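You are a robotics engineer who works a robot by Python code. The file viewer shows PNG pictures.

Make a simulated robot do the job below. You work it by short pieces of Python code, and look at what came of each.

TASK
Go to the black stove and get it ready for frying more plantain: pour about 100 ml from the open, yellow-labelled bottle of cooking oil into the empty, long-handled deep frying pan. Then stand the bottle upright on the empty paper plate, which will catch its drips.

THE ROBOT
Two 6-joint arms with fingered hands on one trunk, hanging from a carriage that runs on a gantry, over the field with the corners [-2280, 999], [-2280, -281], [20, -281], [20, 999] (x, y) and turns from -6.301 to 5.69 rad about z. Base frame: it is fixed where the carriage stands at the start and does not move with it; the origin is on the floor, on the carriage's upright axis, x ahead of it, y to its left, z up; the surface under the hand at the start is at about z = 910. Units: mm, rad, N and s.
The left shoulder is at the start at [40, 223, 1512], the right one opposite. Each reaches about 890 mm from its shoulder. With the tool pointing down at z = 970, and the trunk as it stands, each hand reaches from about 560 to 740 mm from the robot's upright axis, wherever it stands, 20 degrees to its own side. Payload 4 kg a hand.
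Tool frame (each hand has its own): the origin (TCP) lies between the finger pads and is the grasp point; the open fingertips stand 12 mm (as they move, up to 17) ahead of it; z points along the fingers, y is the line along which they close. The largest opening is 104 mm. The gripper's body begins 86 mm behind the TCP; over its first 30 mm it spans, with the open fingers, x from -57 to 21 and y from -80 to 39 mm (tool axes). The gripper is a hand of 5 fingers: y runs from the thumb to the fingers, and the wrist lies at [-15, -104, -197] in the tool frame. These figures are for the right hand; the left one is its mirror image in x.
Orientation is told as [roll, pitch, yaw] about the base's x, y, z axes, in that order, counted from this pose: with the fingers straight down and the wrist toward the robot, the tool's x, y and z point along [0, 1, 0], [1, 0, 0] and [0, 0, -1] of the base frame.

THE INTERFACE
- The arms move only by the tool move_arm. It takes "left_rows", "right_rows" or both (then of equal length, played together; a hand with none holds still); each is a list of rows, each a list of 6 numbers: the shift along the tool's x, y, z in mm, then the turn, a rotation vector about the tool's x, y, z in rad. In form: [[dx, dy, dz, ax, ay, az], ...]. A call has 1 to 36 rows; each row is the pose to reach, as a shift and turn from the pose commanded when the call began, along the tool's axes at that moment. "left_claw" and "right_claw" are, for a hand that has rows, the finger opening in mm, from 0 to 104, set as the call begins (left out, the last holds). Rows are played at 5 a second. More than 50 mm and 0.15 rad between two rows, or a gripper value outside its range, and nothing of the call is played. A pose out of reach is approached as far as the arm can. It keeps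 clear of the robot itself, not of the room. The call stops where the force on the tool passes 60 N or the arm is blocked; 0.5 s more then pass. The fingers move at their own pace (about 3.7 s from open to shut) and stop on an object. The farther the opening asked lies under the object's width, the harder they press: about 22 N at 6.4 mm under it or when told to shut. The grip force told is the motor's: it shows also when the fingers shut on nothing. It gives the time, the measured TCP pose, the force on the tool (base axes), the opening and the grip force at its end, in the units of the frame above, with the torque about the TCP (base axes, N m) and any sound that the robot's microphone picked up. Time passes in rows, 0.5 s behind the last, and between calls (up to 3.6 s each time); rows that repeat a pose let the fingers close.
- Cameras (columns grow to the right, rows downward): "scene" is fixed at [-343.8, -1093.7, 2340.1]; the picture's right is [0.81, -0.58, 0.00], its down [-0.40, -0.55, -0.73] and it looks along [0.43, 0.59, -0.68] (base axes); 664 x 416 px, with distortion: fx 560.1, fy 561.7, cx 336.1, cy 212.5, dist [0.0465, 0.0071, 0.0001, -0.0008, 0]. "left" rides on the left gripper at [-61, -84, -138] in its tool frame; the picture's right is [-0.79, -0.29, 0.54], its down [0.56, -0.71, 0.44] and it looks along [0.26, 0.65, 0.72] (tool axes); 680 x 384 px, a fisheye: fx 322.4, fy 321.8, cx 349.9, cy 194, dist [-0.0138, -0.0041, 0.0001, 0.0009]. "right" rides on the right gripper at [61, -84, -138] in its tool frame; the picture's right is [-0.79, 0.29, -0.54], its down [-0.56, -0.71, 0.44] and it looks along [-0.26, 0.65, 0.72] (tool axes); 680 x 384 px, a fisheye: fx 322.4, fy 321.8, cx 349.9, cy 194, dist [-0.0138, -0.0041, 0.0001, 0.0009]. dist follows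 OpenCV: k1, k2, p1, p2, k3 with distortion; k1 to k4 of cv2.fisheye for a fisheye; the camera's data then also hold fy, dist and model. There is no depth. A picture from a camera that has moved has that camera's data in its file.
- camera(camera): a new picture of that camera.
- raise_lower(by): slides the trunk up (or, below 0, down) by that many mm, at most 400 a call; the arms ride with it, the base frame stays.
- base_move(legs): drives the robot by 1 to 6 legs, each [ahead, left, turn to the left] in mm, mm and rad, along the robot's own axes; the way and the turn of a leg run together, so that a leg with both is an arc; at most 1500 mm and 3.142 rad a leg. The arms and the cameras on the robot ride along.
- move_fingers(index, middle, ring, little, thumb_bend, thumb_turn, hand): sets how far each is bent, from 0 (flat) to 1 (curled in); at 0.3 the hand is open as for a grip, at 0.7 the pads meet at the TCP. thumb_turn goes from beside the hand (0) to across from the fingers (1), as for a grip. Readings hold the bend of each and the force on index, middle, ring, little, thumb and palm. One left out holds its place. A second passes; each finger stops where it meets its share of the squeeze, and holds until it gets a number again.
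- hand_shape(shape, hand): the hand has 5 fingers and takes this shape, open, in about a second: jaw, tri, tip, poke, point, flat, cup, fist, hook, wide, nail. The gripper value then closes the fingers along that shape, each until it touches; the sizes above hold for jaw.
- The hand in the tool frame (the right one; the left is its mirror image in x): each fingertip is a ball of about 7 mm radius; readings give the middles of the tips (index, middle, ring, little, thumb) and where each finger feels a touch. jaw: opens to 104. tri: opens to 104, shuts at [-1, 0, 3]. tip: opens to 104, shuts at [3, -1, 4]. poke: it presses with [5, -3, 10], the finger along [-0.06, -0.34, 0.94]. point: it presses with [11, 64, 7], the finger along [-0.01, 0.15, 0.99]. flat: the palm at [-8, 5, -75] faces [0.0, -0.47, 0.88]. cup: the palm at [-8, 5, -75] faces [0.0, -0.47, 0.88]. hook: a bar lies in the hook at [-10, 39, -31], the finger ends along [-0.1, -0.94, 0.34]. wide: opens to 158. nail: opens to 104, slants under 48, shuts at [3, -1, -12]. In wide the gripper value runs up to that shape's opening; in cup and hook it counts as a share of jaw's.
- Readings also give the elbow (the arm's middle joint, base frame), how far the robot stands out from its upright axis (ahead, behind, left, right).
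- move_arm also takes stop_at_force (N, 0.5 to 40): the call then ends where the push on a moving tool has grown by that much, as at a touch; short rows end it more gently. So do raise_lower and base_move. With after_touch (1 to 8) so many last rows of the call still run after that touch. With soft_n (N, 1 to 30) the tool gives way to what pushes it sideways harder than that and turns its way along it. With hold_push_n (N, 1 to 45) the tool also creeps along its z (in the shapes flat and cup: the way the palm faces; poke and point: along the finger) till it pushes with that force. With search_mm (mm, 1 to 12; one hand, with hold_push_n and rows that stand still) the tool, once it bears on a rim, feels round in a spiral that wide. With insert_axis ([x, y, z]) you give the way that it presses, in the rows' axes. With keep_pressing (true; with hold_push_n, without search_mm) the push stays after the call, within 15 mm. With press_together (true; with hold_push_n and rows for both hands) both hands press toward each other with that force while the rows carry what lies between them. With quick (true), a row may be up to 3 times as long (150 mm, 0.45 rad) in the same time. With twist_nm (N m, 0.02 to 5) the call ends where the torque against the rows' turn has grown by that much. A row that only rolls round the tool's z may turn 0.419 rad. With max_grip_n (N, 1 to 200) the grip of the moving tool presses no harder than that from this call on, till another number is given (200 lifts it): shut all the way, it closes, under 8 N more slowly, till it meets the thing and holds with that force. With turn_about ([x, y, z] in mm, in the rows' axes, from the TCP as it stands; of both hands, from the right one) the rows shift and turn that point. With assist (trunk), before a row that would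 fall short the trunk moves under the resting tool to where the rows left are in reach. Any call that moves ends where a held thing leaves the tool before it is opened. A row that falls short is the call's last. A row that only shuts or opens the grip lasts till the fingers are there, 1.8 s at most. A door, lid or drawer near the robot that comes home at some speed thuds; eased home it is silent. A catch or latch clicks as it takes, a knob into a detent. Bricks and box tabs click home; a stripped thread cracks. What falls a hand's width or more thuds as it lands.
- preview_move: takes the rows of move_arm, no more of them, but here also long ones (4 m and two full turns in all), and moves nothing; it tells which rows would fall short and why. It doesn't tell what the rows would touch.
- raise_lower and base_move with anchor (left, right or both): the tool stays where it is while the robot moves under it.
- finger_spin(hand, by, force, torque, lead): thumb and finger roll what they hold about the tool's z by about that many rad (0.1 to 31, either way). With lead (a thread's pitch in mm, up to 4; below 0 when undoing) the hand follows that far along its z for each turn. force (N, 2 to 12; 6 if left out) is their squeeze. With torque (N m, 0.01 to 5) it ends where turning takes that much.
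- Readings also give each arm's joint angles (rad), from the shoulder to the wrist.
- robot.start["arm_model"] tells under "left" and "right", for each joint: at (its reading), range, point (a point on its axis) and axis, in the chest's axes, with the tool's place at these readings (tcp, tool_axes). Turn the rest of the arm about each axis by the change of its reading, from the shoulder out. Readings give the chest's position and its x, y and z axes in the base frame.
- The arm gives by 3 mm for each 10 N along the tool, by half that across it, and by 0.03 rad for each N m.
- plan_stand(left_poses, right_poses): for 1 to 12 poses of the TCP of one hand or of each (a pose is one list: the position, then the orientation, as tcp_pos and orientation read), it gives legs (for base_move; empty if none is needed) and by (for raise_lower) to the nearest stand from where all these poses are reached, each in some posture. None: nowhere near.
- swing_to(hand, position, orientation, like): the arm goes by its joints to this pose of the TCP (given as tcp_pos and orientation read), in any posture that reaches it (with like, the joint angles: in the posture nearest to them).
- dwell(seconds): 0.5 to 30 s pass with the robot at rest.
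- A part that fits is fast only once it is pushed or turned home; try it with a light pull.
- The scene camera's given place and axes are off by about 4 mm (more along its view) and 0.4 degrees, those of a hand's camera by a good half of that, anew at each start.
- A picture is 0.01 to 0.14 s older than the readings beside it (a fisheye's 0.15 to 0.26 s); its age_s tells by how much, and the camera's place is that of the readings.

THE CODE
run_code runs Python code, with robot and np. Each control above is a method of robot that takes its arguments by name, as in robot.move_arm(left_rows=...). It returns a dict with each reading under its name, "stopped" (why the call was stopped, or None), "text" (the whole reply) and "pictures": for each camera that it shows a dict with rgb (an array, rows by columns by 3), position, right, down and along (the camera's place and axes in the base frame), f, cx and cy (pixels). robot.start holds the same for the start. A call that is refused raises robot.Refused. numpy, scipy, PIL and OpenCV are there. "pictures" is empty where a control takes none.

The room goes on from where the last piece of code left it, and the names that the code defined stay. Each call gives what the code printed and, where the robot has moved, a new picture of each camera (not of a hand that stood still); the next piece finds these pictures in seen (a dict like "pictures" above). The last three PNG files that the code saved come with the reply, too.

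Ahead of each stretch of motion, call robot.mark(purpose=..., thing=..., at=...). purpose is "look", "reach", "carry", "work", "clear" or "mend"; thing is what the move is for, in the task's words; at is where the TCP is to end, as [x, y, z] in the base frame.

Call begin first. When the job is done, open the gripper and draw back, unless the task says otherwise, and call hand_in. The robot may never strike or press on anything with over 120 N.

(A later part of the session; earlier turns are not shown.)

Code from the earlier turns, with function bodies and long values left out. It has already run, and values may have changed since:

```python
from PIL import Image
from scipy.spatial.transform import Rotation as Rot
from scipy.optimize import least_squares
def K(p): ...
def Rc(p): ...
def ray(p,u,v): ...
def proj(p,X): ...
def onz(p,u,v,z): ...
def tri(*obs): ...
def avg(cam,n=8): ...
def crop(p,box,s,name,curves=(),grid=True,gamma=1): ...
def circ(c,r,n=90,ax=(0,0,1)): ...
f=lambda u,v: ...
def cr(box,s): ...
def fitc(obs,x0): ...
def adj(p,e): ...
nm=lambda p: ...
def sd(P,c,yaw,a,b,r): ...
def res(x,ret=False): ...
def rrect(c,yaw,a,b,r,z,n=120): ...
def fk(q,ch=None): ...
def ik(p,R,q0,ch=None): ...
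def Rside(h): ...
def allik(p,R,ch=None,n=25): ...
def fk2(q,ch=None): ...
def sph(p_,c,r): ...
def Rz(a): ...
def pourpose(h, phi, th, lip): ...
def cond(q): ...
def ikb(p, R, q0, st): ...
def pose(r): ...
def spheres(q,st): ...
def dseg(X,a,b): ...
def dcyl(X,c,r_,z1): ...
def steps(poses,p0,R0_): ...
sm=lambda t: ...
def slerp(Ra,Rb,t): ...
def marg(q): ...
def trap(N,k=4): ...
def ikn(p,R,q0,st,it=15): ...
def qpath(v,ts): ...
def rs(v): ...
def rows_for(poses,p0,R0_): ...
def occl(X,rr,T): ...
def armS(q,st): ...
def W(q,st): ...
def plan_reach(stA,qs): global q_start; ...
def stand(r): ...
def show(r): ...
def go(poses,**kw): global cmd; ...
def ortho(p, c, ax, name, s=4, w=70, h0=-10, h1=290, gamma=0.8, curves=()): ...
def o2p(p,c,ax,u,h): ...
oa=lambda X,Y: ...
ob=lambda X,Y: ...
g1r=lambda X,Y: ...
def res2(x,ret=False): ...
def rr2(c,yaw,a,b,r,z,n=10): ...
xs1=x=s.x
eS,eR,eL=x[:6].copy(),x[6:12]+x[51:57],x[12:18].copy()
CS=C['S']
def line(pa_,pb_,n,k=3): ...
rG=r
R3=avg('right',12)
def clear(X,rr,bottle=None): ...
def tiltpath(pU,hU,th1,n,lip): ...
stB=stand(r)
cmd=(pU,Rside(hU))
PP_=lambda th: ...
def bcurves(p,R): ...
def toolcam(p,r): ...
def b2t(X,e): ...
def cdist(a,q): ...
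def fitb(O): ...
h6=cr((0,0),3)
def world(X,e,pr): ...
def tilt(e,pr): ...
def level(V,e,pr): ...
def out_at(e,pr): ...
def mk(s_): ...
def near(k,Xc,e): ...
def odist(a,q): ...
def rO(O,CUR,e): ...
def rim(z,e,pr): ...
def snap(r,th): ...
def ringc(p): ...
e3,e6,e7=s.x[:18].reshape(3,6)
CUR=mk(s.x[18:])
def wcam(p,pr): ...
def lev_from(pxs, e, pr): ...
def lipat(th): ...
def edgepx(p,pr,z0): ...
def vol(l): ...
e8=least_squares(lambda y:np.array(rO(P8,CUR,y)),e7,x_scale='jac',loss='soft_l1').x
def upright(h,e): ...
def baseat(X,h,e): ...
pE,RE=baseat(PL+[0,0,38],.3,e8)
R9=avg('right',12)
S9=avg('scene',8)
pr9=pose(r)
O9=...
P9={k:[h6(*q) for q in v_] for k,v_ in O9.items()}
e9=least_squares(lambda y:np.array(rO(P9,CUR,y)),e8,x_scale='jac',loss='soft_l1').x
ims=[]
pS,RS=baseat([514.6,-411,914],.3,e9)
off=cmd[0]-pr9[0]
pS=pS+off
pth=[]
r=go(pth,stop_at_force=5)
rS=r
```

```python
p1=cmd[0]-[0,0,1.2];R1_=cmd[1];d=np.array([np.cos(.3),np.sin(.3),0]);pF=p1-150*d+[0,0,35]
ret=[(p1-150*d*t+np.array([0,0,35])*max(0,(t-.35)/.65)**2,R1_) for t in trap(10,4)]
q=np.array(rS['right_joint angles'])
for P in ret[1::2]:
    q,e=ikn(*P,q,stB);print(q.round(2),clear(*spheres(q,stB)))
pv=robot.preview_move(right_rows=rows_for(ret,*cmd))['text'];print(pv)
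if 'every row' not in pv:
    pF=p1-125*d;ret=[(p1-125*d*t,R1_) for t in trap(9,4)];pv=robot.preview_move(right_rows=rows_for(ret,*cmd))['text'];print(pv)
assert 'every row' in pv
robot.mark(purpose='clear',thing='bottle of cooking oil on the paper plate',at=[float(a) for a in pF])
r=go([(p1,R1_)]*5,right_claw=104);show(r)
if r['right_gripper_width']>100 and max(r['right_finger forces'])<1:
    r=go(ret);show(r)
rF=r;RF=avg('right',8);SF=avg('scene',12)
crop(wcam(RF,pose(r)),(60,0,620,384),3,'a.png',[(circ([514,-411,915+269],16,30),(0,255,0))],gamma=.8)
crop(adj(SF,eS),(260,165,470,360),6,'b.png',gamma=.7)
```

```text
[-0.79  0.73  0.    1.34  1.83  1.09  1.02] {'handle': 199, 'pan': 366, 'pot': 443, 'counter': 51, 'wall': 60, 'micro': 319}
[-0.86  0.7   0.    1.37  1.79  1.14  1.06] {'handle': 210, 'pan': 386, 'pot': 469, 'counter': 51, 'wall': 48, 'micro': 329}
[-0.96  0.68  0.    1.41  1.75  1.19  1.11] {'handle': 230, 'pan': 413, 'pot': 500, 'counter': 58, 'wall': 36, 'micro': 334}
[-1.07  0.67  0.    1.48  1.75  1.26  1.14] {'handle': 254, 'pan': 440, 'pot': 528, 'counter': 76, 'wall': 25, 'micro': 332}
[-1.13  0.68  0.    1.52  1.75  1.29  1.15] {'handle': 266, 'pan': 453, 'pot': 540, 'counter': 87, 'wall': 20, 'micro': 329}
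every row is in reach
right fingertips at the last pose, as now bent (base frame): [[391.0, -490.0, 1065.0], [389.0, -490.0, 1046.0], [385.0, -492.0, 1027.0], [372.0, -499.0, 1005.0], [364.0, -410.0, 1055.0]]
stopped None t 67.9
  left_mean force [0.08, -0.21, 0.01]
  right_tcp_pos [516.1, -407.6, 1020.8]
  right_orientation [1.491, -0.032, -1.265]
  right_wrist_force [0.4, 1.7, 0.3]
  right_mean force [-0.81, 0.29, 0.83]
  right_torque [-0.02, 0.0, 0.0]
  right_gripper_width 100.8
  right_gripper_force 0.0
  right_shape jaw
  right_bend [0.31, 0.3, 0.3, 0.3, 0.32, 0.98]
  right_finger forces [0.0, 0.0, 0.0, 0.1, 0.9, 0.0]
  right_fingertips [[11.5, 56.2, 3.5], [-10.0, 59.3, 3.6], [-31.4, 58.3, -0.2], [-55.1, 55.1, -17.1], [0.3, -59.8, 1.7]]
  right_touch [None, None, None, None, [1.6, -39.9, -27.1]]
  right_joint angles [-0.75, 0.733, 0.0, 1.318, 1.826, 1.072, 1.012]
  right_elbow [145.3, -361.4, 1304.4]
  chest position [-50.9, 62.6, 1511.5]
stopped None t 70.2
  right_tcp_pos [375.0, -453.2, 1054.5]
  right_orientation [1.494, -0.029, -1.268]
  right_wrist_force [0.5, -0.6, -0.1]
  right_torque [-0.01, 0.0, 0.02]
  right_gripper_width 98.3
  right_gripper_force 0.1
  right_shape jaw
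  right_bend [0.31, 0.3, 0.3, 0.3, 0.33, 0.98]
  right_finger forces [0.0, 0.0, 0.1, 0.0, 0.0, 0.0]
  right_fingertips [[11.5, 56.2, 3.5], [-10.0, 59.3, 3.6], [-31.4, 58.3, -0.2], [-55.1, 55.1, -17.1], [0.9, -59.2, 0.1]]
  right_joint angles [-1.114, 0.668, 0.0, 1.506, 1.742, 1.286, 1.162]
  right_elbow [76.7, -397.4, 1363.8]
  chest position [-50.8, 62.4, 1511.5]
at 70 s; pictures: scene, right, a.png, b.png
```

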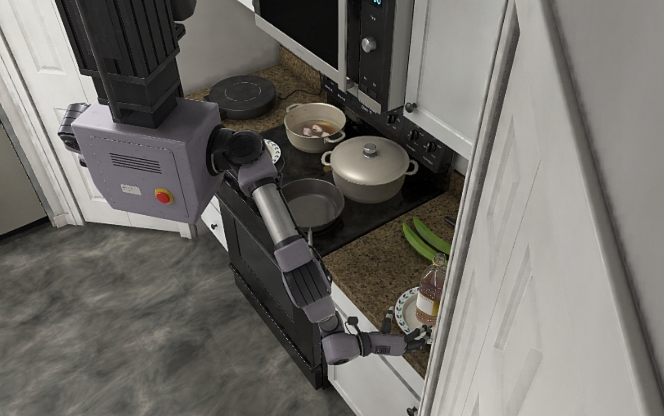

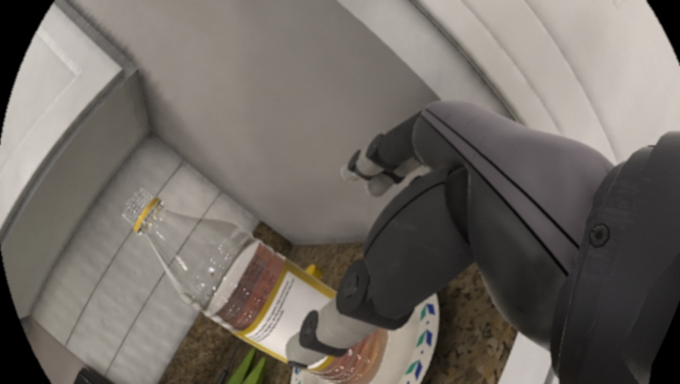

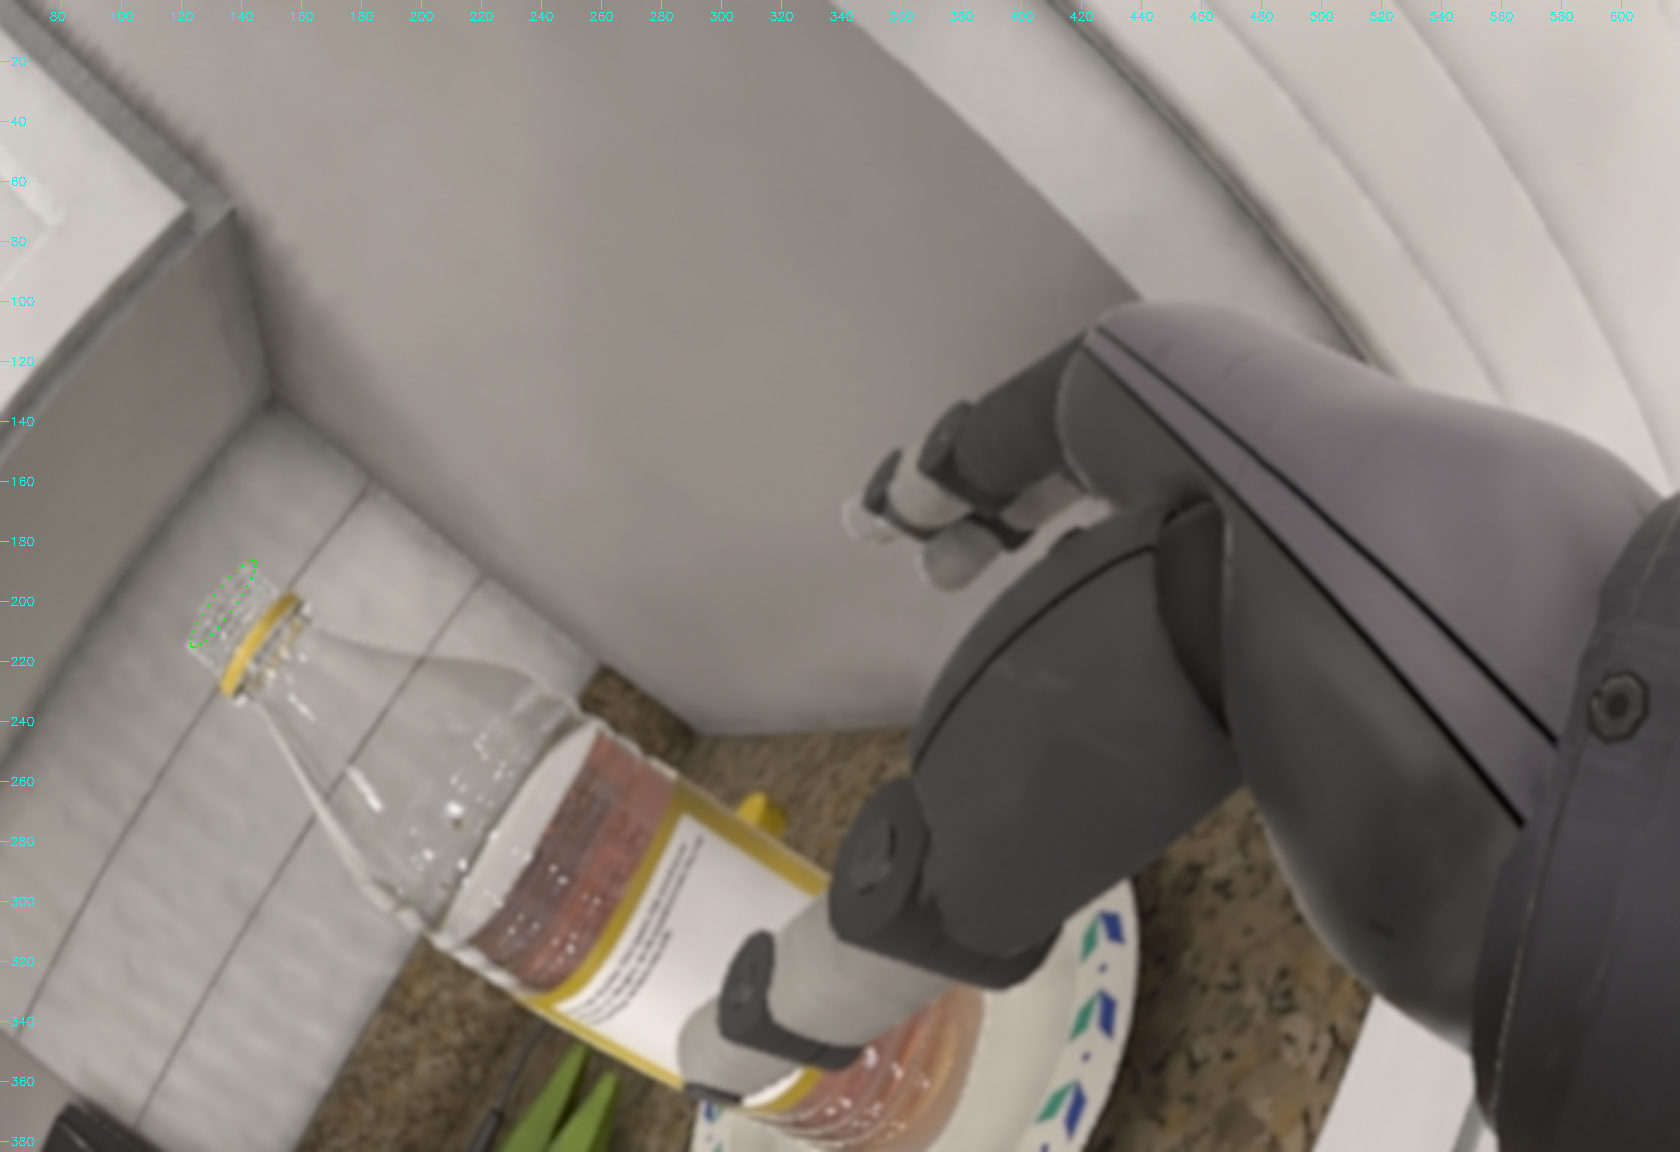

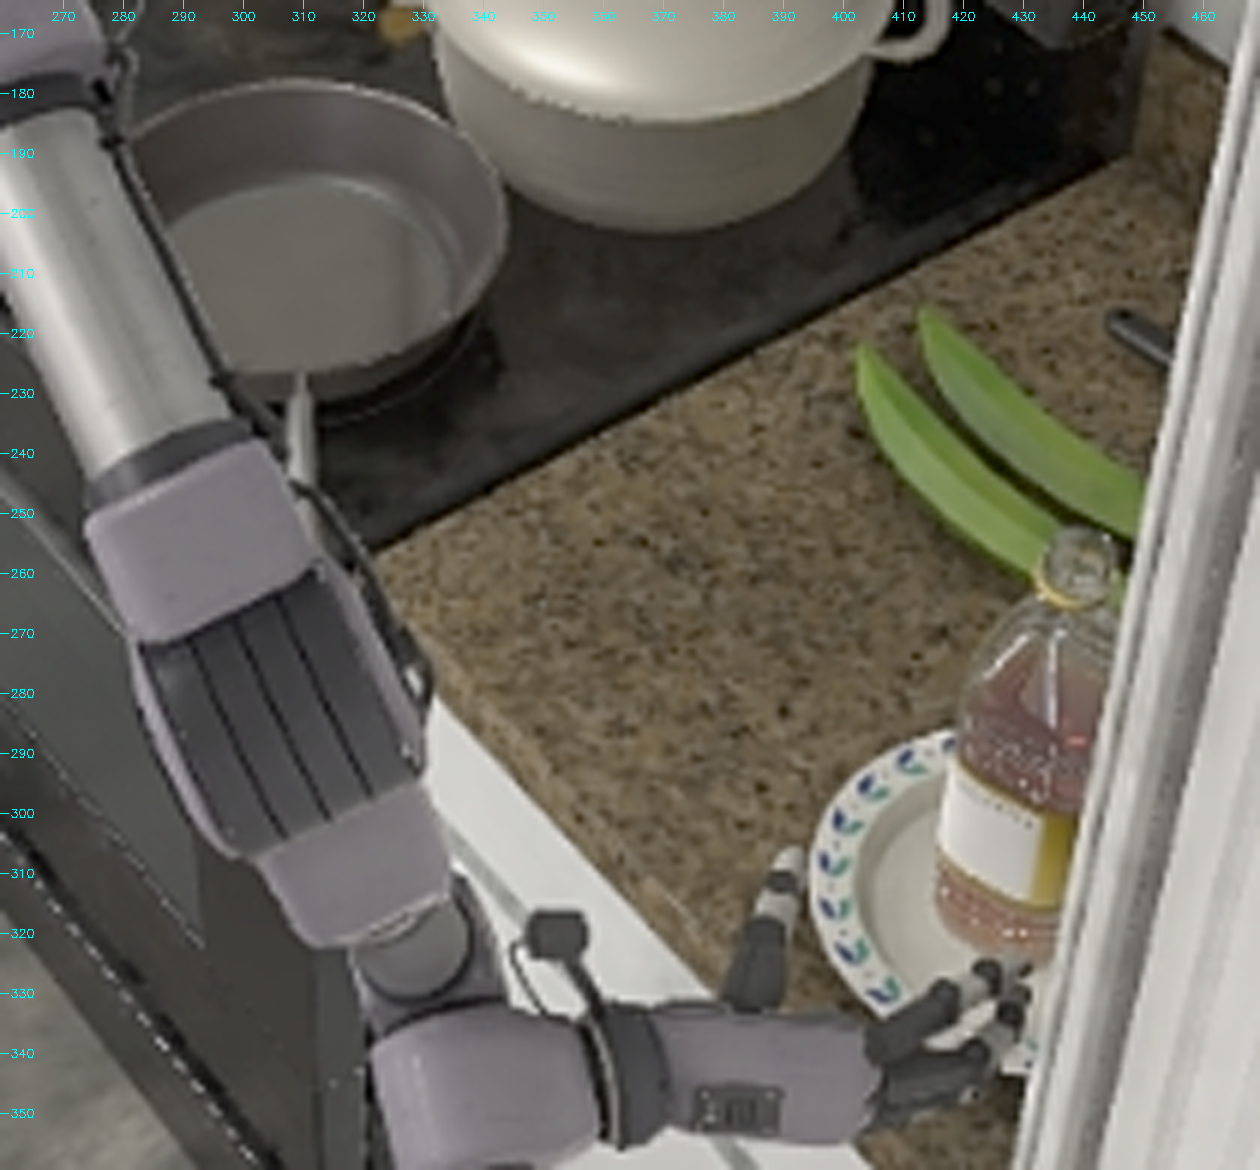

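Request:
hand_in()

```text
Handed in.
```

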